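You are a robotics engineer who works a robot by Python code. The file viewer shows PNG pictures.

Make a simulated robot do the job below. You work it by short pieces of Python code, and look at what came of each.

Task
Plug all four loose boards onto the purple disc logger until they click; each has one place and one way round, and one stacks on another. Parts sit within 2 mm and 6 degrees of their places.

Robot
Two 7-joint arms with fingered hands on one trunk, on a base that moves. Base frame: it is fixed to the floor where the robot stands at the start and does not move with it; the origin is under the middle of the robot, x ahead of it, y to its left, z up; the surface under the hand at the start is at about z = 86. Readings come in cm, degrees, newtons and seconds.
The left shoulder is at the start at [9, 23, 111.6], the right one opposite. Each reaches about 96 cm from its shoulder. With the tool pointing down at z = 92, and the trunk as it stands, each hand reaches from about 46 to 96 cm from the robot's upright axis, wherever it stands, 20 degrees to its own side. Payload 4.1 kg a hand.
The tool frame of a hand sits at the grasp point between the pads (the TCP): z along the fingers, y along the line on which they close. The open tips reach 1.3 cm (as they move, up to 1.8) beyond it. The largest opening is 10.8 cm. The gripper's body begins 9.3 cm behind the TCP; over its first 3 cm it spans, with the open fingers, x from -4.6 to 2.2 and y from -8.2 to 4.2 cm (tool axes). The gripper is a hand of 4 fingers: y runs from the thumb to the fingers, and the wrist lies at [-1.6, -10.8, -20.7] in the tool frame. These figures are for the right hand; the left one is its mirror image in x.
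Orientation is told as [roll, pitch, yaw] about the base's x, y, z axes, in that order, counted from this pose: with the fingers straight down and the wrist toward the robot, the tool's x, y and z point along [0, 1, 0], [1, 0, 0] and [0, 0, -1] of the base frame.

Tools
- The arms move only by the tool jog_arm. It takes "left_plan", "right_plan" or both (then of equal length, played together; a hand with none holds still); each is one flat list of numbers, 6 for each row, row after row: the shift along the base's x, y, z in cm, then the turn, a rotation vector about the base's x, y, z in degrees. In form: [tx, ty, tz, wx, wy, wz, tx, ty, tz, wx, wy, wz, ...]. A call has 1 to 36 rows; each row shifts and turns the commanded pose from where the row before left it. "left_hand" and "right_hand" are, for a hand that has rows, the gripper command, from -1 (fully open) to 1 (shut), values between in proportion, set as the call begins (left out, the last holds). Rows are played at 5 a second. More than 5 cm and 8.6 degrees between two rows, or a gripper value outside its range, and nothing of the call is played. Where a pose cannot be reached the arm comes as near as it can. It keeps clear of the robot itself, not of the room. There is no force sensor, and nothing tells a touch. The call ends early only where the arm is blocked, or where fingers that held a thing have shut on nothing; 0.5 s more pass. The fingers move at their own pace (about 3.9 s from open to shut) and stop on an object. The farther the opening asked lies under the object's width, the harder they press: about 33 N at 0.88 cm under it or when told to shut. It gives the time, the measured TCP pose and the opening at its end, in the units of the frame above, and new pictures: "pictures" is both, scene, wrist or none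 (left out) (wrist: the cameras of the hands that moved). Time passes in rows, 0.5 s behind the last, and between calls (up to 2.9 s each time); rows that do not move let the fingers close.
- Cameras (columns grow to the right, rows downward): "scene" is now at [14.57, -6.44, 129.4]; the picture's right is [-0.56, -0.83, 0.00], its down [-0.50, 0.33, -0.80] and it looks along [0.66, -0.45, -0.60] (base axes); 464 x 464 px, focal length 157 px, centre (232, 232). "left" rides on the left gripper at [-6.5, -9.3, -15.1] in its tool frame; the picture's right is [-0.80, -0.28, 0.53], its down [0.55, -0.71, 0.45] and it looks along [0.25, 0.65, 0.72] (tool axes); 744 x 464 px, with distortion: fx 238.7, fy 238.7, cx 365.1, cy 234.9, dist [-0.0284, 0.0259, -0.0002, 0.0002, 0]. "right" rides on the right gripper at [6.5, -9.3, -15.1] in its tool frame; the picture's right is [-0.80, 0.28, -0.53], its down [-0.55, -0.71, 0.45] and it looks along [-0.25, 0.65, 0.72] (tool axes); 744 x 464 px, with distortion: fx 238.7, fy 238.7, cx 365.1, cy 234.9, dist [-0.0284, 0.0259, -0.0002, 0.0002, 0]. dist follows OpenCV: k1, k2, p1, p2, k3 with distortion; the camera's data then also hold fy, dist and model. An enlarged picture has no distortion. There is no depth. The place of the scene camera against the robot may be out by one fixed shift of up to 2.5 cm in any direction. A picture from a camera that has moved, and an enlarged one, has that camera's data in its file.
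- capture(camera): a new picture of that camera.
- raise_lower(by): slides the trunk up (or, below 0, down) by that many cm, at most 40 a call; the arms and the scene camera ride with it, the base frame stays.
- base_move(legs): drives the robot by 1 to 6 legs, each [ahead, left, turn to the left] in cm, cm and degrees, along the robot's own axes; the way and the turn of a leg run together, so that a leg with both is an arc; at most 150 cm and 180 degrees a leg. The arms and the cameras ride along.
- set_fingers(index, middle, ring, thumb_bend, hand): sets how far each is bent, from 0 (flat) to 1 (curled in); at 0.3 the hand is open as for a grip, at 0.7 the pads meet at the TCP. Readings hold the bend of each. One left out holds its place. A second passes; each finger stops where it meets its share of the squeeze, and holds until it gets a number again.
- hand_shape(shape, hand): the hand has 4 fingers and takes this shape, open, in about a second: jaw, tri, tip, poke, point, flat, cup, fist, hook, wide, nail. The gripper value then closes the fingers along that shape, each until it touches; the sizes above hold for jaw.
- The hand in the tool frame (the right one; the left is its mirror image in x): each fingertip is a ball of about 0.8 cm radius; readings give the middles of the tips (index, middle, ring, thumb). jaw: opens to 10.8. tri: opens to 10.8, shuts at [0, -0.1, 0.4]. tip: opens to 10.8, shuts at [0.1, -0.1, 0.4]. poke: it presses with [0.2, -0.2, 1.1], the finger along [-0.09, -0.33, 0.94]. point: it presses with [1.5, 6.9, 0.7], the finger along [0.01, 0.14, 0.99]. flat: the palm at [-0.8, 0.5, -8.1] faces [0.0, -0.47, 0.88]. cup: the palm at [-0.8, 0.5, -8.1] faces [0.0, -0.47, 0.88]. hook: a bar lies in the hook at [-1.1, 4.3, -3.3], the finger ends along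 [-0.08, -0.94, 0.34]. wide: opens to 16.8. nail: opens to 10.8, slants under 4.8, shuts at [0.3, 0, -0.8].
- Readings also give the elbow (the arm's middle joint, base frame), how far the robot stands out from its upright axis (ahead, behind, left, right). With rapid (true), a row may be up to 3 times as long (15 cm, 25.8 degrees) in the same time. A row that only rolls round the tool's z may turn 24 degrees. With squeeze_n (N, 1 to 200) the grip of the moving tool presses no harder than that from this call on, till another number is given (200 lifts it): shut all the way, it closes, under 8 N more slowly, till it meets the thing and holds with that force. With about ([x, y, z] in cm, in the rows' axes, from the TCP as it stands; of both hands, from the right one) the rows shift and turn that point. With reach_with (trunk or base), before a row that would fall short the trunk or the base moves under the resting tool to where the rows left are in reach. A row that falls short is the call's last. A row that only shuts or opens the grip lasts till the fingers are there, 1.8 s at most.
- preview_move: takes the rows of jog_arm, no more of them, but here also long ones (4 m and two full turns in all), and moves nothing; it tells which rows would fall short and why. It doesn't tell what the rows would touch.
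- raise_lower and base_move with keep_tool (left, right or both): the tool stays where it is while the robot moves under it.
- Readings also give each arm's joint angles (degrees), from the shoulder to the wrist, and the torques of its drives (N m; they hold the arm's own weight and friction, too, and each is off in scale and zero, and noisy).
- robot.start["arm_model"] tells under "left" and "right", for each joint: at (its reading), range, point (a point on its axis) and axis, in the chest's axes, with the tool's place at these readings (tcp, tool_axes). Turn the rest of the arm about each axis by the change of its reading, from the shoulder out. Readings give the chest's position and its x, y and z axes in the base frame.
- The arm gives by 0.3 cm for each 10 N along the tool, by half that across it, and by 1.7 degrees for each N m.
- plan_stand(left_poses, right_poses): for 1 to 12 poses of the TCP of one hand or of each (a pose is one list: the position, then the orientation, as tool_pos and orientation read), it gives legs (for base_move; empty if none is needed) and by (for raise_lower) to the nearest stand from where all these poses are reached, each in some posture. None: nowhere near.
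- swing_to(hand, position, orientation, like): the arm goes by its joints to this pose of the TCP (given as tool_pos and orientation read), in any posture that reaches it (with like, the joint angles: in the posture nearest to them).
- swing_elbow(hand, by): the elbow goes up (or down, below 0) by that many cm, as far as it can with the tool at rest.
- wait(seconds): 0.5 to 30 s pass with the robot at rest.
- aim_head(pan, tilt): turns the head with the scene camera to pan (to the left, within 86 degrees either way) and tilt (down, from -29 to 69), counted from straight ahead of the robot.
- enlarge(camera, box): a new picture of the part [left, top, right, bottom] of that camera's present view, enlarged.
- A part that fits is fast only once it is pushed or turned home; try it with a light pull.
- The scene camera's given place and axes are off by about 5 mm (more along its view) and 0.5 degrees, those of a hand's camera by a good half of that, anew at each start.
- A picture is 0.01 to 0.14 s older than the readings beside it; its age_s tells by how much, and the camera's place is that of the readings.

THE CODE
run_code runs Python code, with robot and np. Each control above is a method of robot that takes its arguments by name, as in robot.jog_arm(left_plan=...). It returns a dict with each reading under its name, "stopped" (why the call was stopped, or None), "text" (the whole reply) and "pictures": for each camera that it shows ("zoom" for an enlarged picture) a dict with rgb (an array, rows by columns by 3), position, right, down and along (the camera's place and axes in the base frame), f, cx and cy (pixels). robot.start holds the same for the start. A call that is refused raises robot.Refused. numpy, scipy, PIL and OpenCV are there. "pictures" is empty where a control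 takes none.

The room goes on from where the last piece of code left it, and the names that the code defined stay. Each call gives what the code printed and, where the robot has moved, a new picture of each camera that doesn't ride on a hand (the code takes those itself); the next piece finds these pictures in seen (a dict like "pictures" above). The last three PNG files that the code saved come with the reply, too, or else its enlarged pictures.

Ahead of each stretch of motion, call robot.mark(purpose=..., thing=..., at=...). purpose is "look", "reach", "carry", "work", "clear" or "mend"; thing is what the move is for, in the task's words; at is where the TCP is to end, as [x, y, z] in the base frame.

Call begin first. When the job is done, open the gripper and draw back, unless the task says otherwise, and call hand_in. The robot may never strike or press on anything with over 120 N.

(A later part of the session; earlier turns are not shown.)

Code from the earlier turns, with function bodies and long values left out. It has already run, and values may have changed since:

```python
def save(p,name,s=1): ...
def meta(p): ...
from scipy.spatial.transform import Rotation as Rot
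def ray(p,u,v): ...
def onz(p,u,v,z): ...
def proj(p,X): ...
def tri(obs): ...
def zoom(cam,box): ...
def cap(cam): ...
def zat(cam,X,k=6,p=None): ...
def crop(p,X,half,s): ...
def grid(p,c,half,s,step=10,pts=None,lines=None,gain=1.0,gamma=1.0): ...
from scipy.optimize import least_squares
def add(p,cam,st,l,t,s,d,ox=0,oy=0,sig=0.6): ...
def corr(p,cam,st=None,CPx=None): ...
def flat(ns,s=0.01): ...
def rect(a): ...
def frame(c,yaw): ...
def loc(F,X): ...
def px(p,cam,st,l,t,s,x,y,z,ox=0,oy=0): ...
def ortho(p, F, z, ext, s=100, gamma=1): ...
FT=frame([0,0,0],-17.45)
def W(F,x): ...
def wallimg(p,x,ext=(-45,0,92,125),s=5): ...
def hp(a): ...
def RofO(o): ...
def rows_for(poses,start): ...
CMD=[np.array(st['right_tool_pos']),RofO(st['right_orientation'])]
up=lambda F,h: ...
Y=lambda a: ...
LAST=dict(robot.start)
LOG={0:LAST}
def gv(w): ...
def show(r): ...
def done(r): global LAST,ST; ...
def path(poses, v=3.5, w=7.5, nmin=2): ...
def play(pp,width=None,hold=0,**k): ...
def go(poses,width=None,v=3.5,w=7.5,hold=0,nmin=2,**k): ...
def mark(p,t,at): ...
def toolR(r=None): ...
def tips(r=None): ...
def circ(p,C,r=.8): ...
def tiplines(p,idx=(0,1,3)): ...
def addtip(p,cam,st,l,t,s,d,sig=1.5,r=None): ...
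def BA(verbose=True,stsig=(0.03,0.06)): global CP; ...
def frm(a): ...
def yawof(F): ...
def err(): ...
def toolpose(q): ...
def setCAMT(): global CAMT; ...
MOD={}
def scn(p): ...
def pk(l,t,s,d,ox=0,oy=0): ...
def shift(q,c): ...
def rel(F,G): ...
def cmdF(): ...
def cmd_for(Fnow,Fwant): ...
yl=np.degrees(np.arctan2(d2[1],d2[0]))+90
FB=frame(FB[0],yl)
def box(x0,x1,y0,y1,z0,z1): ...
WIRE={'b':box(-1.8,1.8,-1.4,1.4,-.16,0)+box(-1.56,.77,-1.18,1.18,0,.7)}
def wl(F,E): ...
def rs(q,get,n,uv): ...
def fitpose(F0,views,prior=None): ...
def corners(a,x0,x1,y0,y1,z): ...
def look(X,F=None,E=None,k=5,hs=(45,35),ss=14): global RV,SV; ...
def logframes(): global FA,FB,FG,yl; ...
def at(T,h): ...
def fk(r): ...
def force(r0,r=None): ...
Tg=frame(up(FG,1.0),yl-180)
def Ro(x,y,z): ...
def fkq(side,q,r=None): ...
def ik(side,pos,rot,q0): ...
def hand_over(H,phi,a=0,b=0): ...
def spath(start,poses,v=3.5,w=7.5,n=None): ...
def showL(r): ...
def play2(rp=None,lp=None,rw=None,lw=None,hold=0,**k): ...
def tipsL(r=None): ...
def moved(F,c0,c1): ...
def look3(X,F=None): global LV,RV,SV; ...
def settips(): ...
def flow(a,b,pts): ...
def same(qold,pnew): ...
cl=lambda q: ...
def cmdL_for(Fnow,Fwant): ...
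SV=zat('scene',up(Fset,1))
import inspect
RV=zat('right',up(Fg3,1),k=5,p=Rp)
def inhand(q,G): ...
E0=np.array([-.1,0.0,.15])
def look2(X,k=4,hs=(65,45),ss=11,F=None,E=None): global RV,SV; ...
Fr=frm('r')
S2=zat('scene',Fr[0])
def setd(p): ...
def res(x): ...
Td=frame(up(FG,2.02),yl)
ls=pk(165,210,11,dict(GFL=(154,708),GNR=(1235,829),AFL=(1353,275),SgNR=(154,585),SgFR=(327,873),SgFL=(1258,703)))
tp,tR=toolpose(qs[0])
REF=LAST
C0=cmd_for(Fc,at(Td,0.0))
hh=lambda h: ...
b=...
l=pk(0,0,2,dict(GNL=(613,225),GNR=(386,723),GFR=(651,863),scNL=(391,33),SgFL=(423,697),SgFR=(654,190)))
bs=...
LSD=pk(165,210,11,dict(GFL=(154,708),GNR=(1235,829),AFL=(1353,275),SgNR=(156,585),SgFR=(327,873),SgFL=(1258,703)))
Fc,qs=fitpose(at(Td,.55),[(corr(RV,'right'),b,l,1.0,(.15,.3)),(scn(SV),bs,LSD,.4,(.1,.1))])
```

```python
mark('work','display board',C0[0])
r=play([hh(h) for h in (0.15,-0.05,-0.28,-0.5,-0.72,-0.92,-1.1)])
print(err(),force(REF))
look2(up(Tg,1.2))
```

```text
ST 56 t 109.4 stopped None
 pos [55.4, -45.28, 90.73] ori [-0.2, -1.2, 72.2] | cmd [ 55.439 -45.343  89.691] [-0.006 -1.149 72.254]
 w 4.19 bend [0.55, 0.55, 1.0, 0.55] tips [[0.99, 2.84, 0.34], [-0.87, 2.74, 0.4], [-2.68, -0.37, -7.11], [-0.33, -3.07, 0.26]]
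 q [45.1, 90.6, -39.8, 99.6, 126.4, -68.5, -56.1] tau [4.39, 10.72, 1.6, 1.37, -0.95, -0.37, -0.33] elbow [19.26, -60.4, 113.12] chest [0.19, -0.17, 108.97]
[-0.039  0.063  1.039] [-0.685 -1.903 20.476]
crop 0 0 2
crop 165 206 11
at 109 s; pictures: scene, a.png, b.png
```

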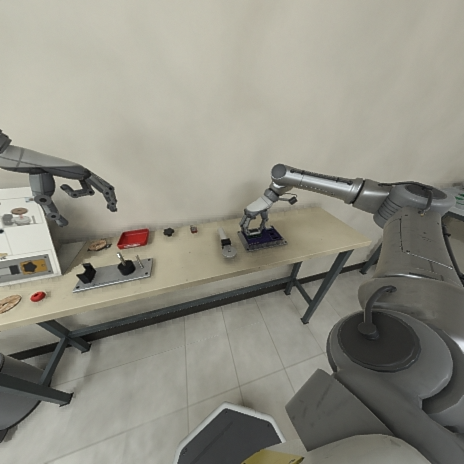

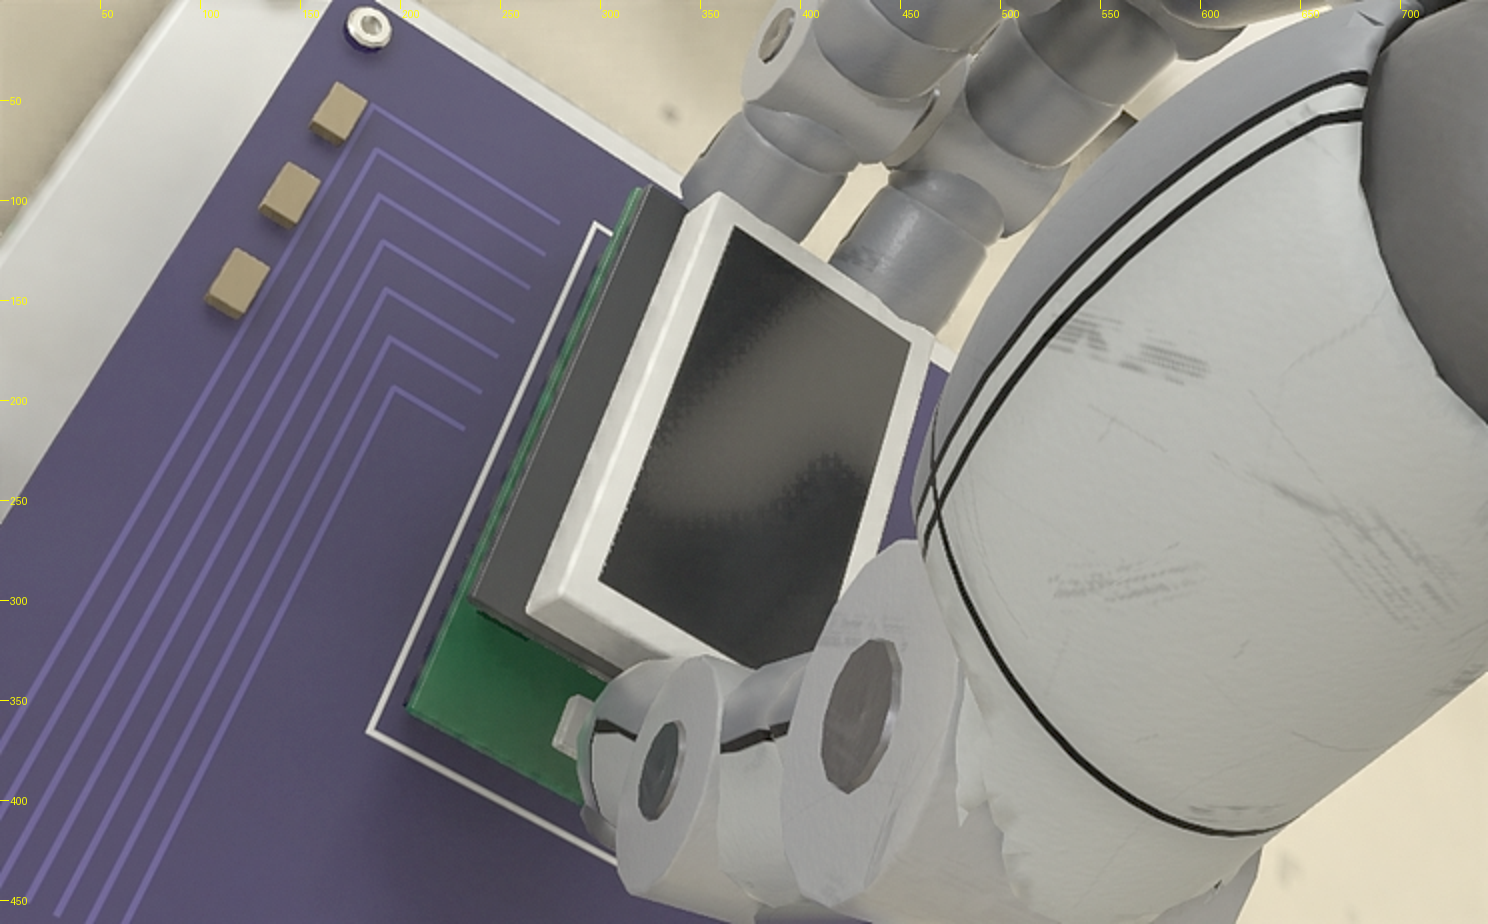

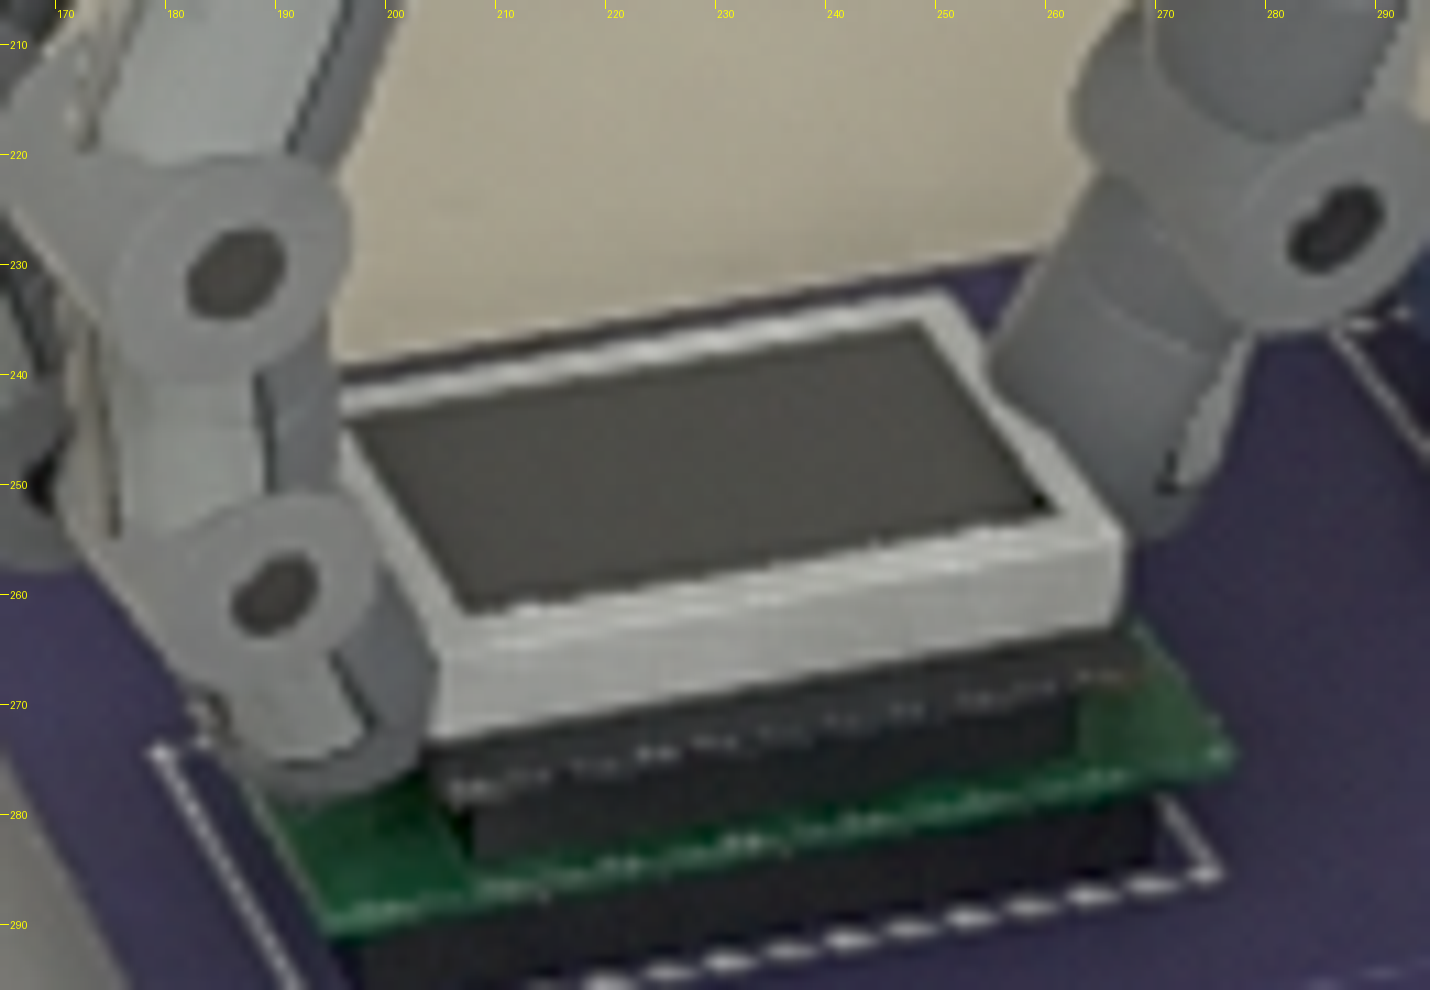

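```python
b=pk(0,0,2,dict(dNL=(650,184),dNR=(471,595),dsFL=(911,343),dsNL=(735,225),dsNR=(598,579),dfNL=(720,191),dfFL=(936,335),dfNR=(559,592),d0NR=(526,610)))
b.update(pk(0,0,2,{'dsFL-dsFR':(839,598),'dsNR-dsFR':(750,666)}))
l=pk(0,0,2,dict(GNL=(596,223),GNR=(369,731),scNL=(369,26),SgFL=(408,706),SgFR=(637,187)))
bs=pk(165,206,11,dict(dsFR=(917,318),dsNR=(1060,511),dsNL=(466,618),dsFL=(341,420),dfNR=(1124,533),d0NR=(1114,623),d0NL=(432,745),dfNL=(438,657)))
ls=pk(165,206,11,dict(GFL=(157,751),GNR=(1215,873),AFL=(1333,327),SgFR=(326,918),SgFL=(1238,751)))
Fc,qs=fitpose(at(Td,.0),[(corr(RV,'right'),b,l,1.0,(.3,.5)),(scn(SV),bs,ls,.4,(.4,.3))])
print(rel(Td,Fc))
tp,tR=toolpose(qs[0]); print(loc(Fc,tp))
```

```text
{'dNL': [-0.2, -0.9], 'dNR': [1.0, -0.7], 'dsFL': [0.0, -0.1], 'dsNL': [-0.4, 0.2], 'dsNR': [0.7, -0.1], 'dfNL': [-1.2, -0.3], 'dfFL': [0.3, 0.9], 'dfNR': [-0.2, 0.2], 'd0NR': [-0.4, 0.5], 'dsFL-dsFR': [-0.1], 'dsNR-dsFR': [-0.5]} {'GNL': [-0.0, 0.3], 'GNR': [0.4, -0.3], 'scNL': [1.1, -0.4], 'SgFL': [-0.0, 0.7], 'SgFR': [-0.7, -0.6]}
{'dsFR': [0.1, -0.1], 'dsNR': [0.3, 0.3], 'dsNL': [-0.2, 0.2], 'dsFL': [-0.7, -0.3], 'dfNR': [-0.1, 0.4], 'd0NR': [-0.0, -0.5], 'd0NL': [0.0, -0.5], 'dfNL': [0.0, 0.1]} {'GFL': [0.0, 0.0], 'GNR': [0.1, -0.1], 'AFL': [-0.0, -0.1], 'SgFR': [0.3, 0.1], 'SgFL': [-0.1, 0.4]}
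sd [0.017 0.015 0.024 0.335 0.479 0.216] cams [ 0.107 -0.104 -0.022  0.281  0.245  0.017 -0.204  0.108  0.259 -0.094
 -0.159 -0.003]
(array([0.011, 0.044, 0.011]), array([-0.124,  1.196, -0.006]))
[0.156 0.096 0.482]
at 109 s; pictures: none, as the robot has not moved
```

```python
mark('work','display board',hh(.1)[0])
r=play([hh(h) for h in (-.8,-.45,-.18,0.0,0.1)])
print(err(),force(REF))
look2(up(Tg,1.2),F=Td,E=WIRE['d'])
print(toolpose(corr(RV,'right'))[0]-CMD[0])
```

```text
ST 57 t 110.9 stopped None
 pos [55.42, -45.32, 90.86] ori [0.4, -1.1, 72.2] | cmd [ 55.439 -45.343  90.891] [-0.006 -1.149 72.254]
 w 4.15 bend [0.55, 0.55, 1.0, 0.55] tips [[0.99, 2.84, 0.34], [-1.04, 2.84, 0.38], [-2.68, -0.37, -7.11], [-0.33, -3.07, 0.26]]
 q [45.3, 90.9, -39.6, 99.8, 126.7, -69.1, -55.7] tau [13.71, 17.27, 10.16, 0.11, -0.4, 0.76, -0.14] elbow [19.23, -60.25, 113.55] chest [0.43, -0.18, 108.95]
[-0.019  0.023 -0.031] [-0.689 -0.393 -0.806]
crop 0 0 2
crop 165 206 11
[-0.06  -0.033  0.106]
at 111 s; pictures: scene, a.png, b.png
```

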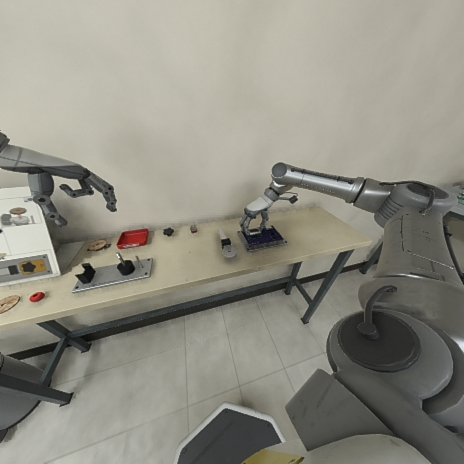

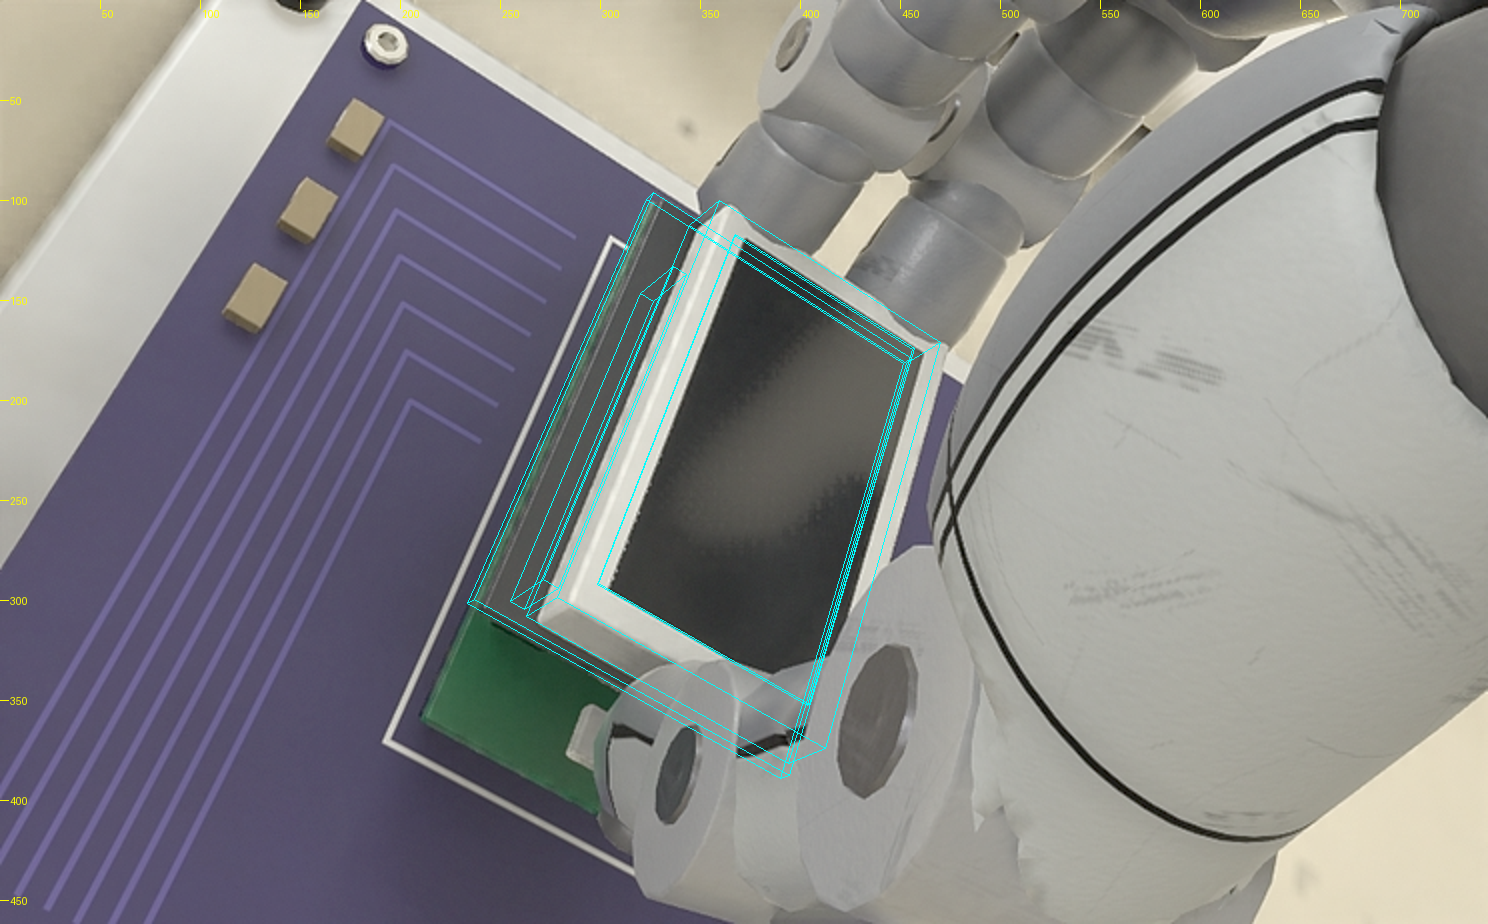

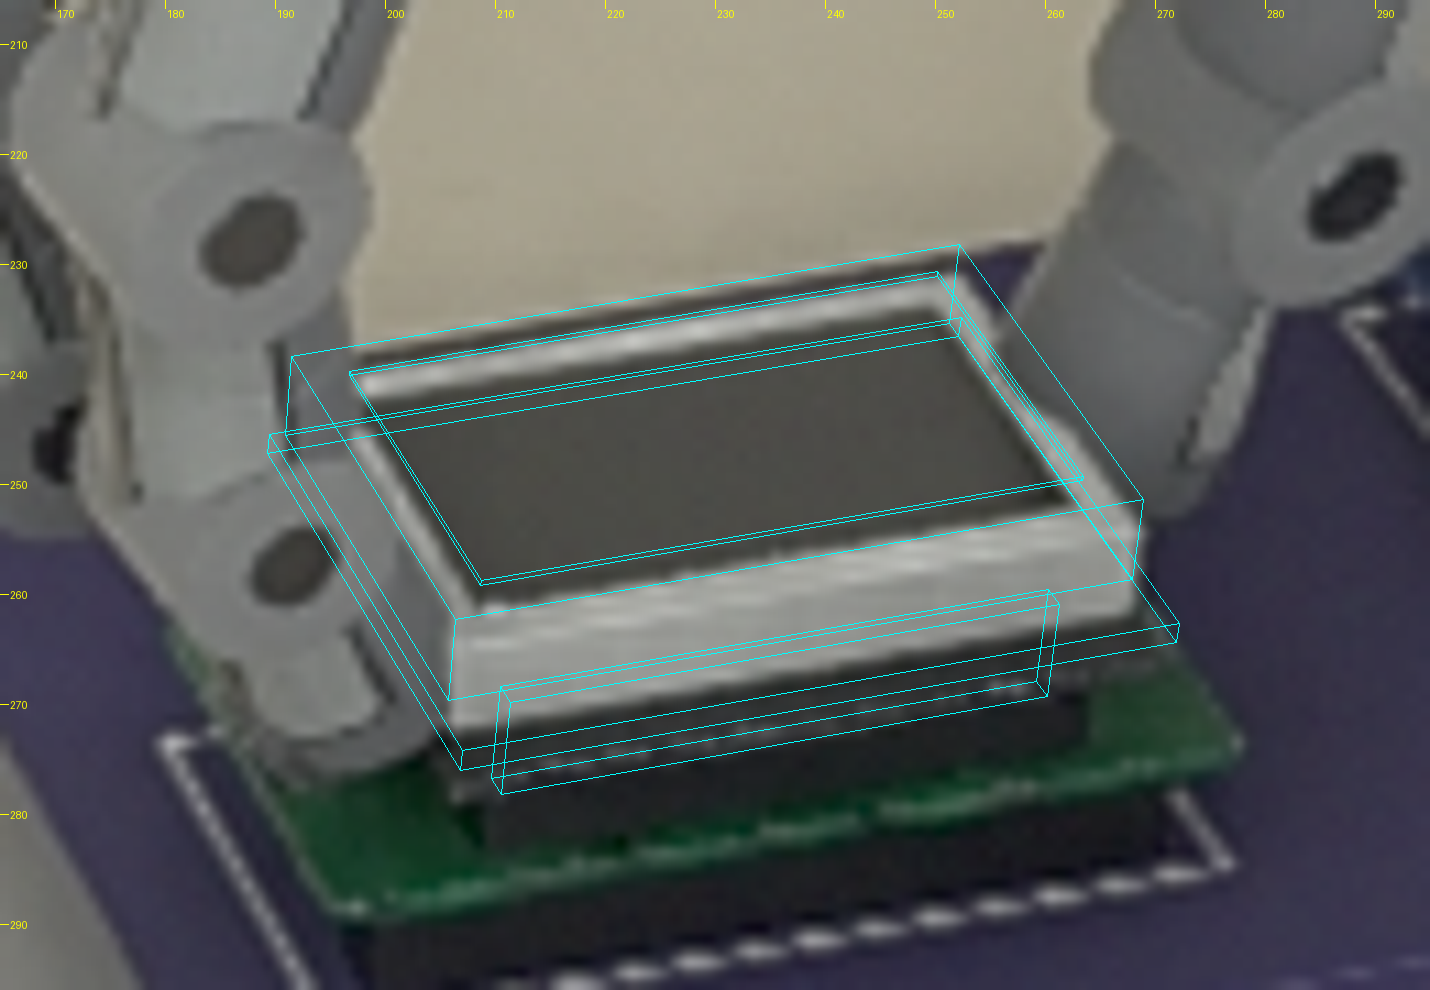

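```python
r=play([hh(h) for h in (0.2,0.27)])
print(err(),force(REF))
look2(up(Tg,1.2))
print(toolpose(corr(RV,'right'))[0]-CMD[0])
```

```text
ST 58 t 111.8 stopped None
 pos [55.39, -45.32, 90.91] ori [0.4, -1.1, 72.1] | cmd [ 55.439 -45.343  91.061] [-0.006 -1.149 72.254]
 w 4.12 bend [0.55, 0.55, 1.0, 0.55] tips [[0.99, 2.84, 0.34], [-1.04, 2.84, 0.38], [-2.68, -0.37, -7.11], [-0.33, -3.07, 0.26]]
 q [45.3, 91.0, -39.5, 100.0, 126.7, -69.0, -55.6] tau [14.82, 18.16, 10.82, -0.43, -0.28, 0.47, -0.03] elbow [19.2, -60.47, 113.33] chest [0.46, -0.21, 108.95]
[-0.049  0.023 -0.151] [ 0.914  0.481 -3.721]
crop 0 0 2
crop 165 206 11
[-0.089 -0.031 -0.013]
at 112 s; pictures: scene, a.png, b.png
```

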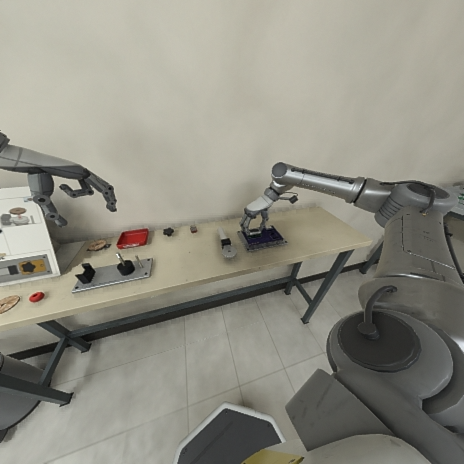

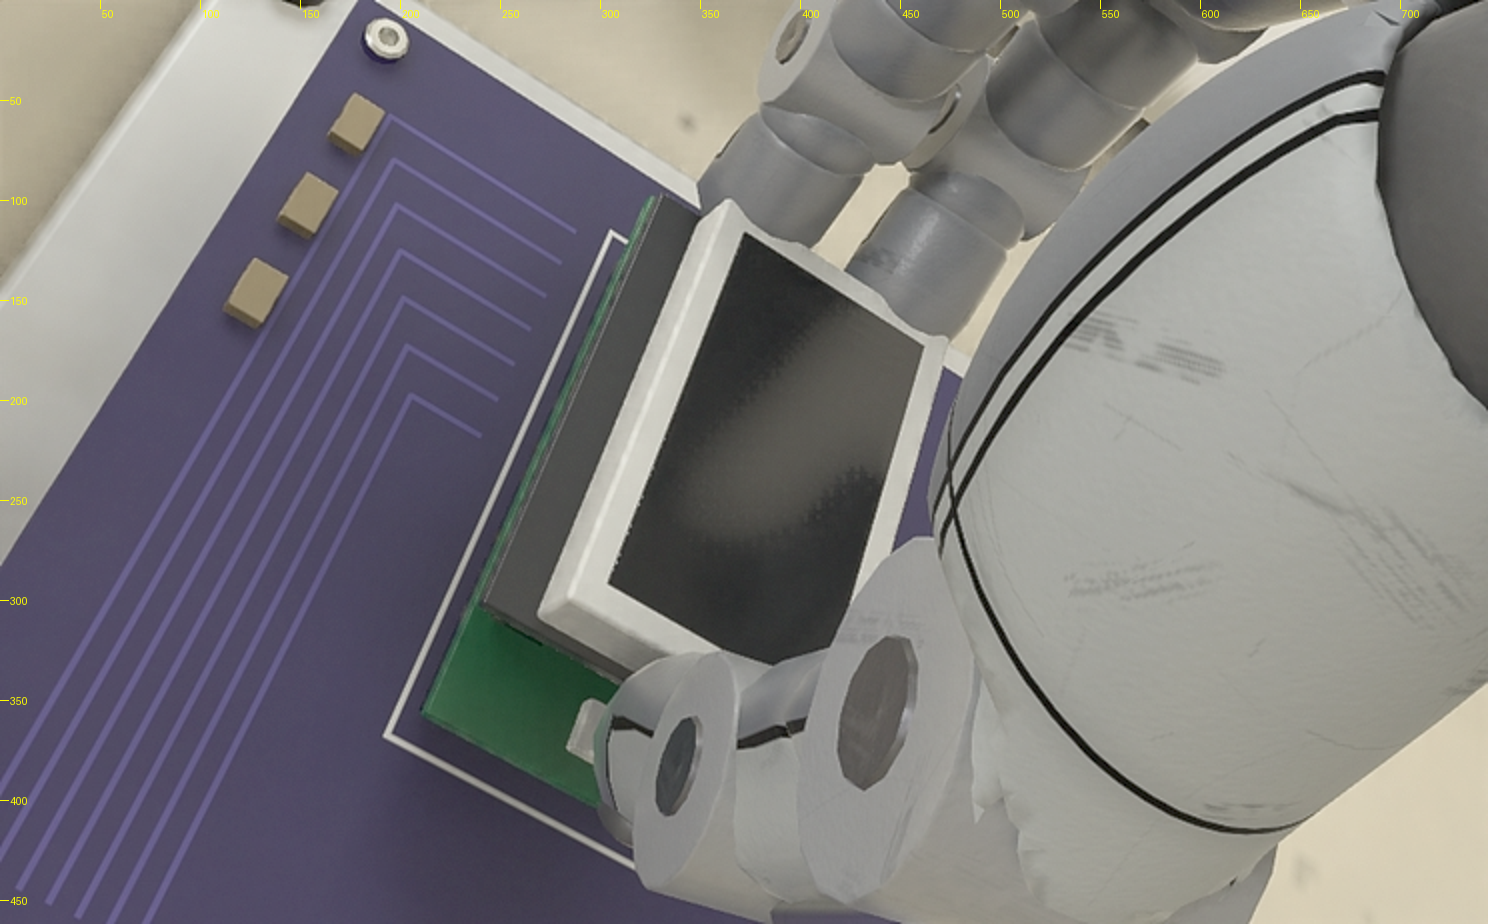

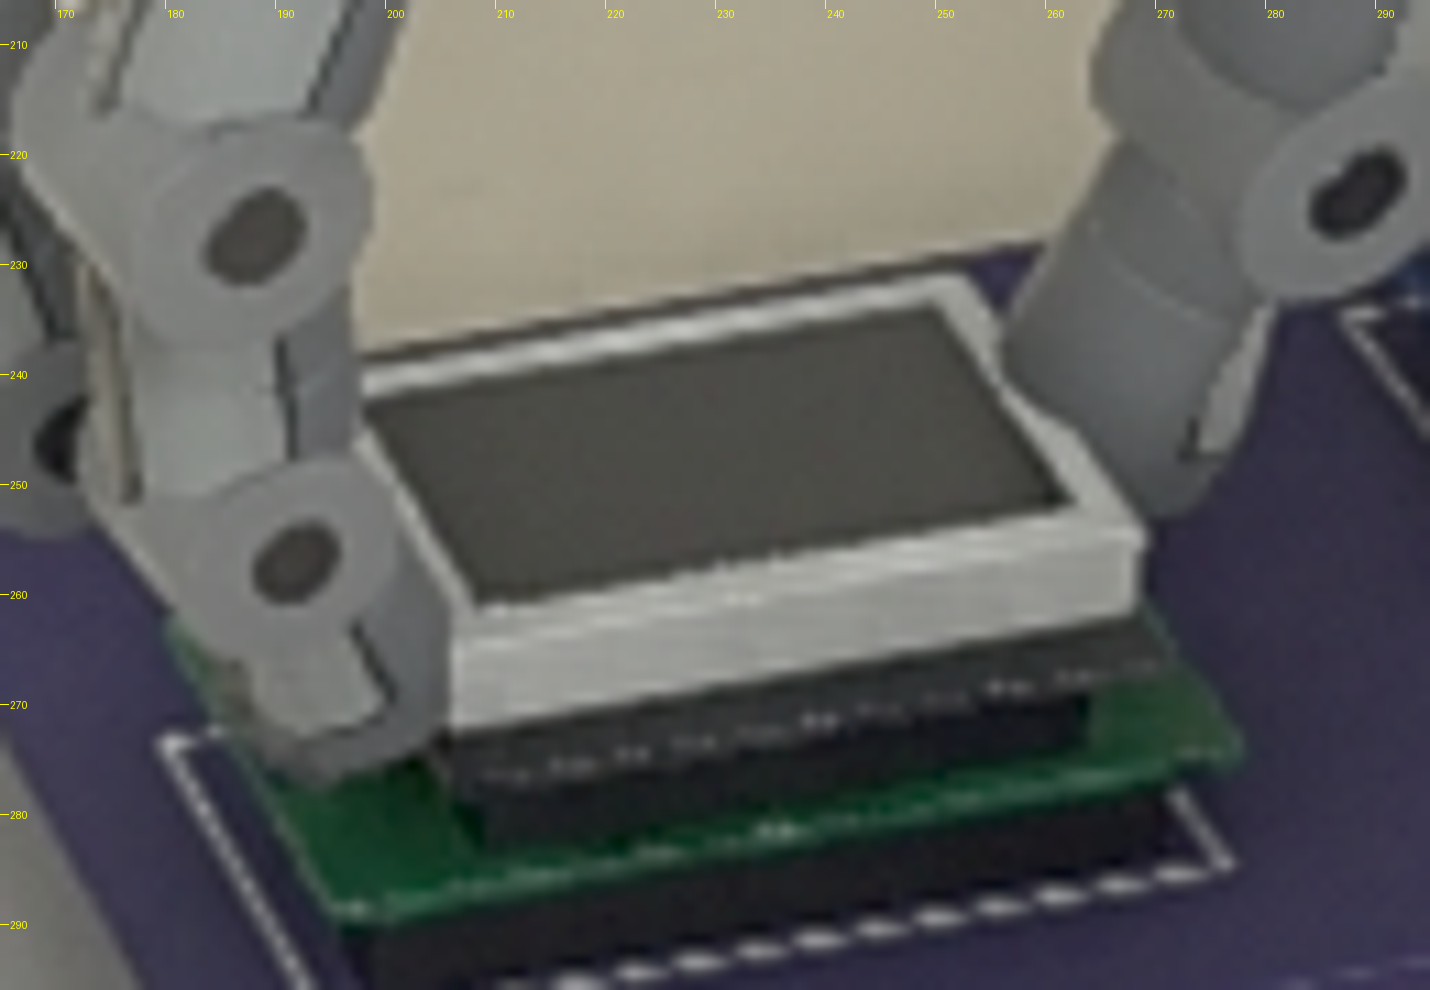

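```python
Lp=cap('left')
P,A,T=fk(LAST); print(np.round([loc(FT,p) for p in P],1), np.round(A@FT[1],2), loc(FT,T))
save(grid(Lp,(372,231),(372,231),2,50,gamma=.65,pts=list(P)),'a.png')
Sp=zat('scene',P[-1]-[0,0,6],k=3); save(grid(corr(Sp,'scene',0),(231,231),(231,231),2.4,50,gamma=.65,pts=list(P)),'b.png')
```

```text
[[ 11.7 -13.6 109. ]
 [ 15.3 -20.  109.6]
 [ 20.9 -30.  110.7]
 [ 36.5 -51.8 113.5]
 [ 46.7 -47.6 114.3]
 [ 67.7 -37.7 111.9]
 [ 67.7 -34.3 107.6]] [[ 0.29 -0.91  0.3 ]
 [-0.61 -0.41 -0.68]
 [ 0.48 -0.87  0.1 ]
 [-0.1   0.05  0.99]
 [ 0.77  0.63  0.04]
 [ 0.56 -0.65 -0.51]
 [ 0.    0.62 -0.79]] [ 66.149 -26.431  91.417]
crop 0 0 2
crop 0 0 2.4
at 112 s; pictures: a.png, b.png
```

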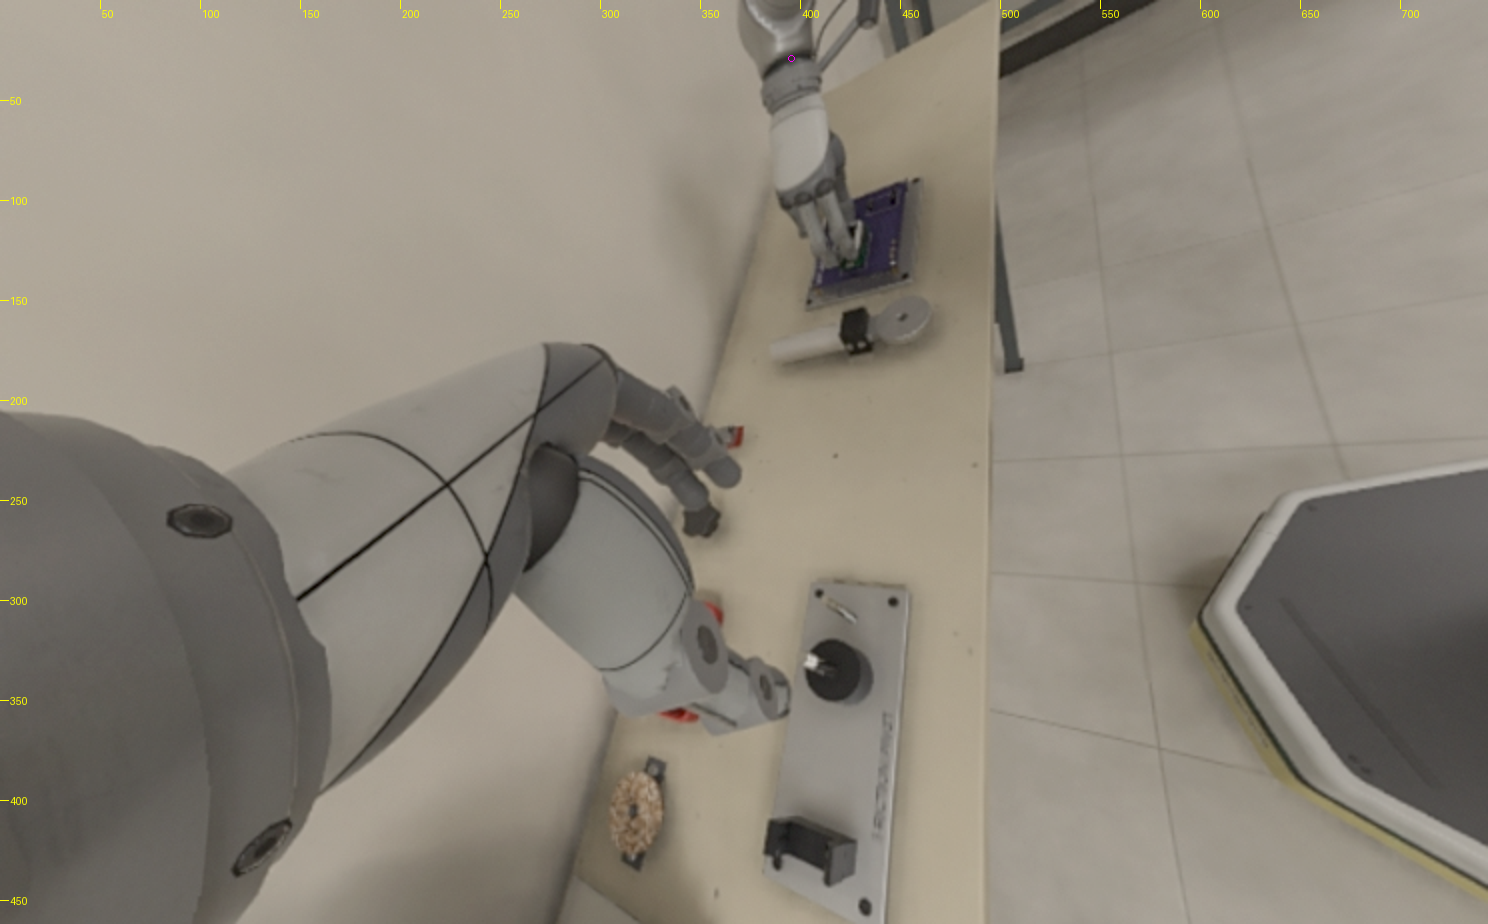

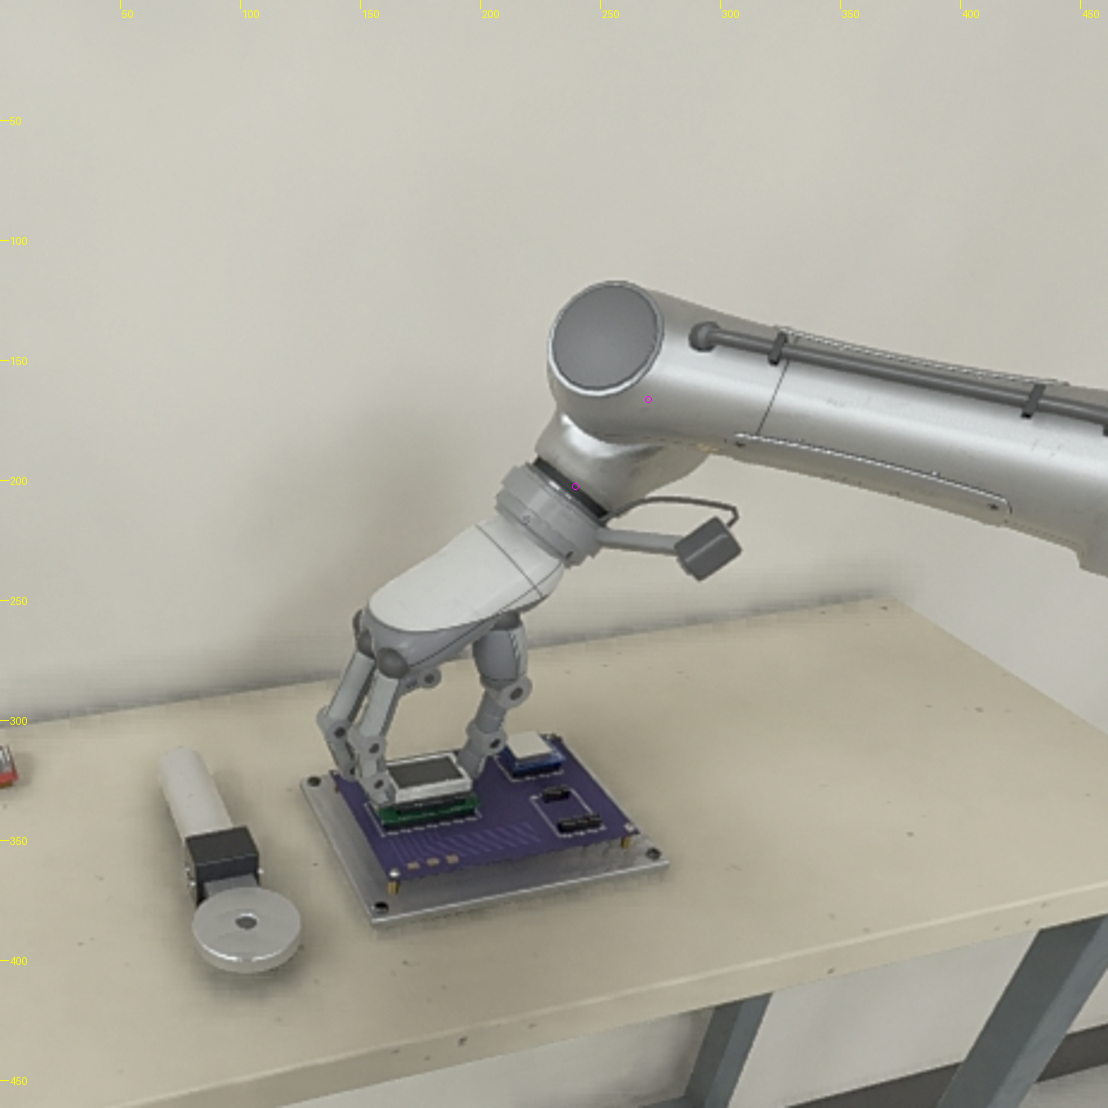

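```python
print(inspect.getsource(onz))
import inspect
Lq=corr(Lp,'left')
def onTy(p,uv,y):
    X0=p['position'];X1=onz(p,uv,90.0); a=loc(FT,X0);b_=loc(FT,X1); t=(y-a[1])/(b_[1]-a[1]); return a+t*(b_-a)
for uv,y in (((738,10),-39),((742,40),-39),((762,95),-33),((777,190),-24)): print(onTy(Lq,np.array(uv)/2,y))
P,A,T=fk(LOG[52]); print(np.round([loc(FT,p) for p in P],1)[3:], np.round(A@FT[1],2)[3:], loc(FT,T))
# wall foot / table back edge seen from left cam
for uv in ((770,200),(720,365),(615,720),(570,880)): print(loc(FT,onz(Lq,np.array(uv)/2,86.06)))
L2=zat('left',Fr[0],k=6,p=Lp); save(grid(corr(L2,'left'),Fr[0],(100,70),7,10,gamma=.65),'a.png')
```

```text
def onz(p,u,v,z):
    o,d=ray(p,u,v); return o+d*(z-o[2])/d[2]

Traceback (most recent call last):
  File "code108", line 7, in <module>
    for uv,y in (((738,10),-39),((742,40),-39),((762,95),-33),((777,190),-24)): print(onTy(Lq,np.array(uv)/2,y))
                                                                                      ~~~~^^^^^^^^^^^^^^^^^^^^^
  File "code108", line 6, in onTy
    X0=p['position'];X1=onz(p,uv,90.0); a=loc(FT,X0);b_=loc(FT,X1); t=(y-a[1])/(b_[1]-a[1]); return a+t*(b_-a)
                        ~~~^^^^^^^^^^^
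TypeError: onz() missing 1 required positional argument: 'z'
at 112 s; pictures: none, as the robot has not moved
```

```python
def onTy(p,uv,y):
    X0=p['position'];X1=onz(p,*uv,90.0); a=loc(FT,X0);b_=loc(FT,X1); t=(y-a[1])/(b_[1]-a[1]); return a+t*(b_-a)
for uv,y in (((738,10),-39),((742,40),-39),((762,95),-33),((777,190),-24)): print(onTy(Lq,np.array(uv)/2,y))
P,A,T=fk(LOG[52]); print(np.round([loc(FT,p) for p in P],1)[3:], np.round(A@FT[1],2)[3:], loc(FT,T))
for uv in ((770,200),(720,365),(615,720),(570,880)): print(loc(FT,onz(Lq,*(np.array(uv)/2),86.06)))
L2=zat('left',Fr[0],k=6,p=Lp); save(grid(corr(L2,'left'),Fr[0],(100,70),7,10,gamma=.65),'a.png')
```

```text
[ 72.063 -39.    112.902]
[ 72.997 -39.    110.555]
[ 70.974 -33.    106.994]
[ 70.094 -24.    101.406]
[[ 53.1 -27.9 105.7]
 [ 60.1 -19.5 107. ]
 [ 74.7  -1.3 108.8]
 [ 74.7   2.  104.4]] [[ 0.07 -0.2   0.98]
 [ 0.39  0.91  0.16]
 [ 0.91 -0.34 -0.25]
 [ 0.    0.6  -0.8 ]] [73.072  9.504 88.13 ]
[ 85.408 -50.856  86.06 ]
[ 85.692 -15.09   86.06 ]
[85.806 31.519 86.06 ]
[85.533 45.101 86.06 ]
crop 266 172 7
at 112 s; pictures: a.png
```

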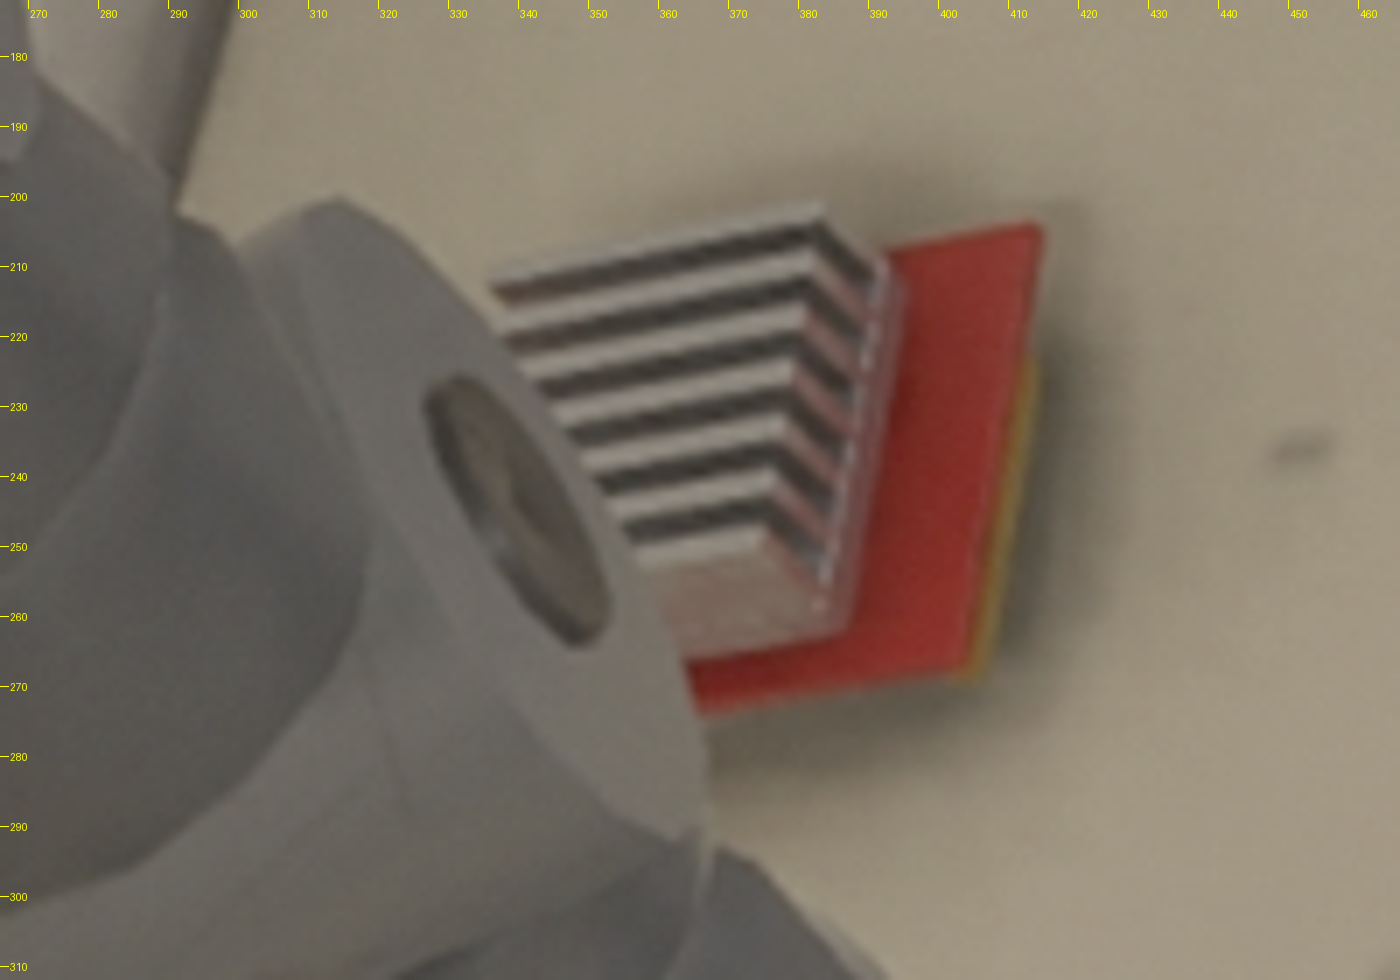

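```python
bl=pk(266,172,7,dict(rNR=(1037,222),rNL=(962,657),rhNL=(762,543),rhNR=(822,203),rhFR=(488,265),r0NL=(845,632),r0NR=(908,285)))
bs=pk(192,216,15,dict(rFL=(272,345),rFR=(833,240),rNL=(393,775),rNR=(970,657),r0NL=(415,665),r0NR=(882,570),rhNL=(398,508),rhNR=(855,412),rhFL=(335,255),rhFR=(785,175)))
def setr(p):
    a,bb,x0,x1,yy,h=p
    corners('r',-a,a,-bb,bb,0);corners('ru',-a,a,-bb,bb,-.16); corners('rh',x0,x1,-yy,yy,h); corners('r0',x0,x1,-yy,yy,0.0)
    WIRE['r']=box(-a,a,-bb,bb,-.16,0)+box(x0,x1,-yy,yy,0,h)+box(-1.68,-1.52,-1.12,1.12,-.92,-.16)
p0=np.array([2,1.5,-1.2,1.2,1.2,1.1]);ql=corr(L2,'left');qsn=scn(S2)
def res(x):
    setr(p0+x[:6]);F=frame(Fr[0]+x[6:9],yawof(Fr)+x[9]);r=[]
    for q_,pp_,s_ in((shift(ql,x[10:16]),bl,.6),(shift(qsn,x[16:22]),bs,.4)):
        for n,uv in pp_.items(): r+=list(rs(q_,lambda k:W(F,MOD[k]),n,uv)/s_)
    return np.r_[r,x[:6]/np.array([.03,.03,.3,.3,.3,.3]),x[8]/.05,x[10:16]/np.repeat([.3,.3],3),x[16:22]/np.repeat([.1,.1],3)]
so=least_squares(res,np.zeros(22));print(p0+so.x[:6],so.x[6:],np.round(res(so.x),1))
PR=p0+so.x[:6];setr(PR);Fr1=frame(Fr[0]+so.x[6:9],yawof(Fr)+so.x[9]);print(Fr1[0],yawof(Fr1),loc(FT,Fr1[0]))
save(grid(shift(qsn,so.x[16:22]),Fr[0],(40,32),15,10,gamma=.65,lines=wl(Fr1,WIRE['r'])),'a.png')
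def Olean(F,th): return Rot.from_matrix(F[1])*Rot.from_euler('y',-th,degrees=True)*Rot.from_euler('z',90,degrees=True)
Or=Olean(Fr1,10)
print(Or.as_euler('xyz',degrees=True))
B0=np.array([[0,1,0],[1,0,0],[0,0,-1.]])
def wristT(p,O): return loc(FT,p+O.as_matrix()@B0@np.array([-1.6,-10.8,-20.7]))
Gr=W(Fr1,[0,0.08,1.1]); Hr=W(Fr1,[-0.5,0.08,4.0])
print(wristT(Gr,Or),wristT(Hr,Or))
A=hh(3.2)[0]
B=CMD[0]+0.25*(Hr-CMD[0]);B[2]=95.5
C=CMD[0]+0.85*(Hr-CMD[0]);C[2]=94.5
pp=spath(hh(0),[(A,CMD[1]),(B,CMD[1]),(C,Or),(Hr-E0,Or)],v=3.0)
print([np.round(wristT(*p)[0],1) for p in pp])
Tr=frame(up(FB,1.0),yl)
pv=robot.preview_move(right_plan=rows_for(pp+[(Gr,Or),(Hr,Or),(W(Tr,[0,0,6]),Olean(Tr,10)),(W(Tr,[0,0,0]),Olean(Tr,10))],CMD)); print(len(pp),pv['text'][:600])
```

```text
[ 1.998  1.483 -1.145  1.226  1.178  0.994] [-0.153 -0.009 -0.002  0.208  0.001  0.048  0.116  0.05   0.062 -0.1
 -0.    -0.005 -0.006 -0.024  0.01   0.008] [ 0.7 -0.4 -0.  -0.3 -1.6  0.7 -0.1 -0.7  0.3  0.3  0.3 -0.2  0.4  0.6
  0.8  0.1  0.4 -0.6 -0.5 -0.7  0.1 -0.7  1.7  0.   0.   0.5 -0.4  0.2
  0.3  0.9 -1.3  0.7 -1.2 -0.5 -0.1 -0.6  0.2  0.1 -0.1 -0.4 -0.   0.
  0.2  0.4  0.2  0.2 -0.3 -0.  -0.1 -0.1 -0.2  0.1  0.1]
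[ 75.51  -25.585  87.011] -13.143975893668921 [79.707 -1.764 87.011]
crop 192 216 15
[-10.     -0.     76.856]
[ 78.499 -12.605 108.774] [ 78.    -12.643 111.674]
[np.float64(68.0), np.float64(68.3), np.float64(69.4), np.float64(70.7), np.float64(71.7), np.float64(72.5), np.float64(73.4), np.float64(74.2), np.float64(75.1), np.float64(75.9), np.float64(76.9), np.float64(77.7), np.float64(78.1)]
13 every row is in reach
right fingertips at the last pose, as now bent (base frame): [[50.2, -49.6, 88.7], [52.0, -50.2, 89.1], [51.4, -53.3, 96.8], [49.6, -55.6, 89.1]]
at 112 s; pictures: scene, a.png
```

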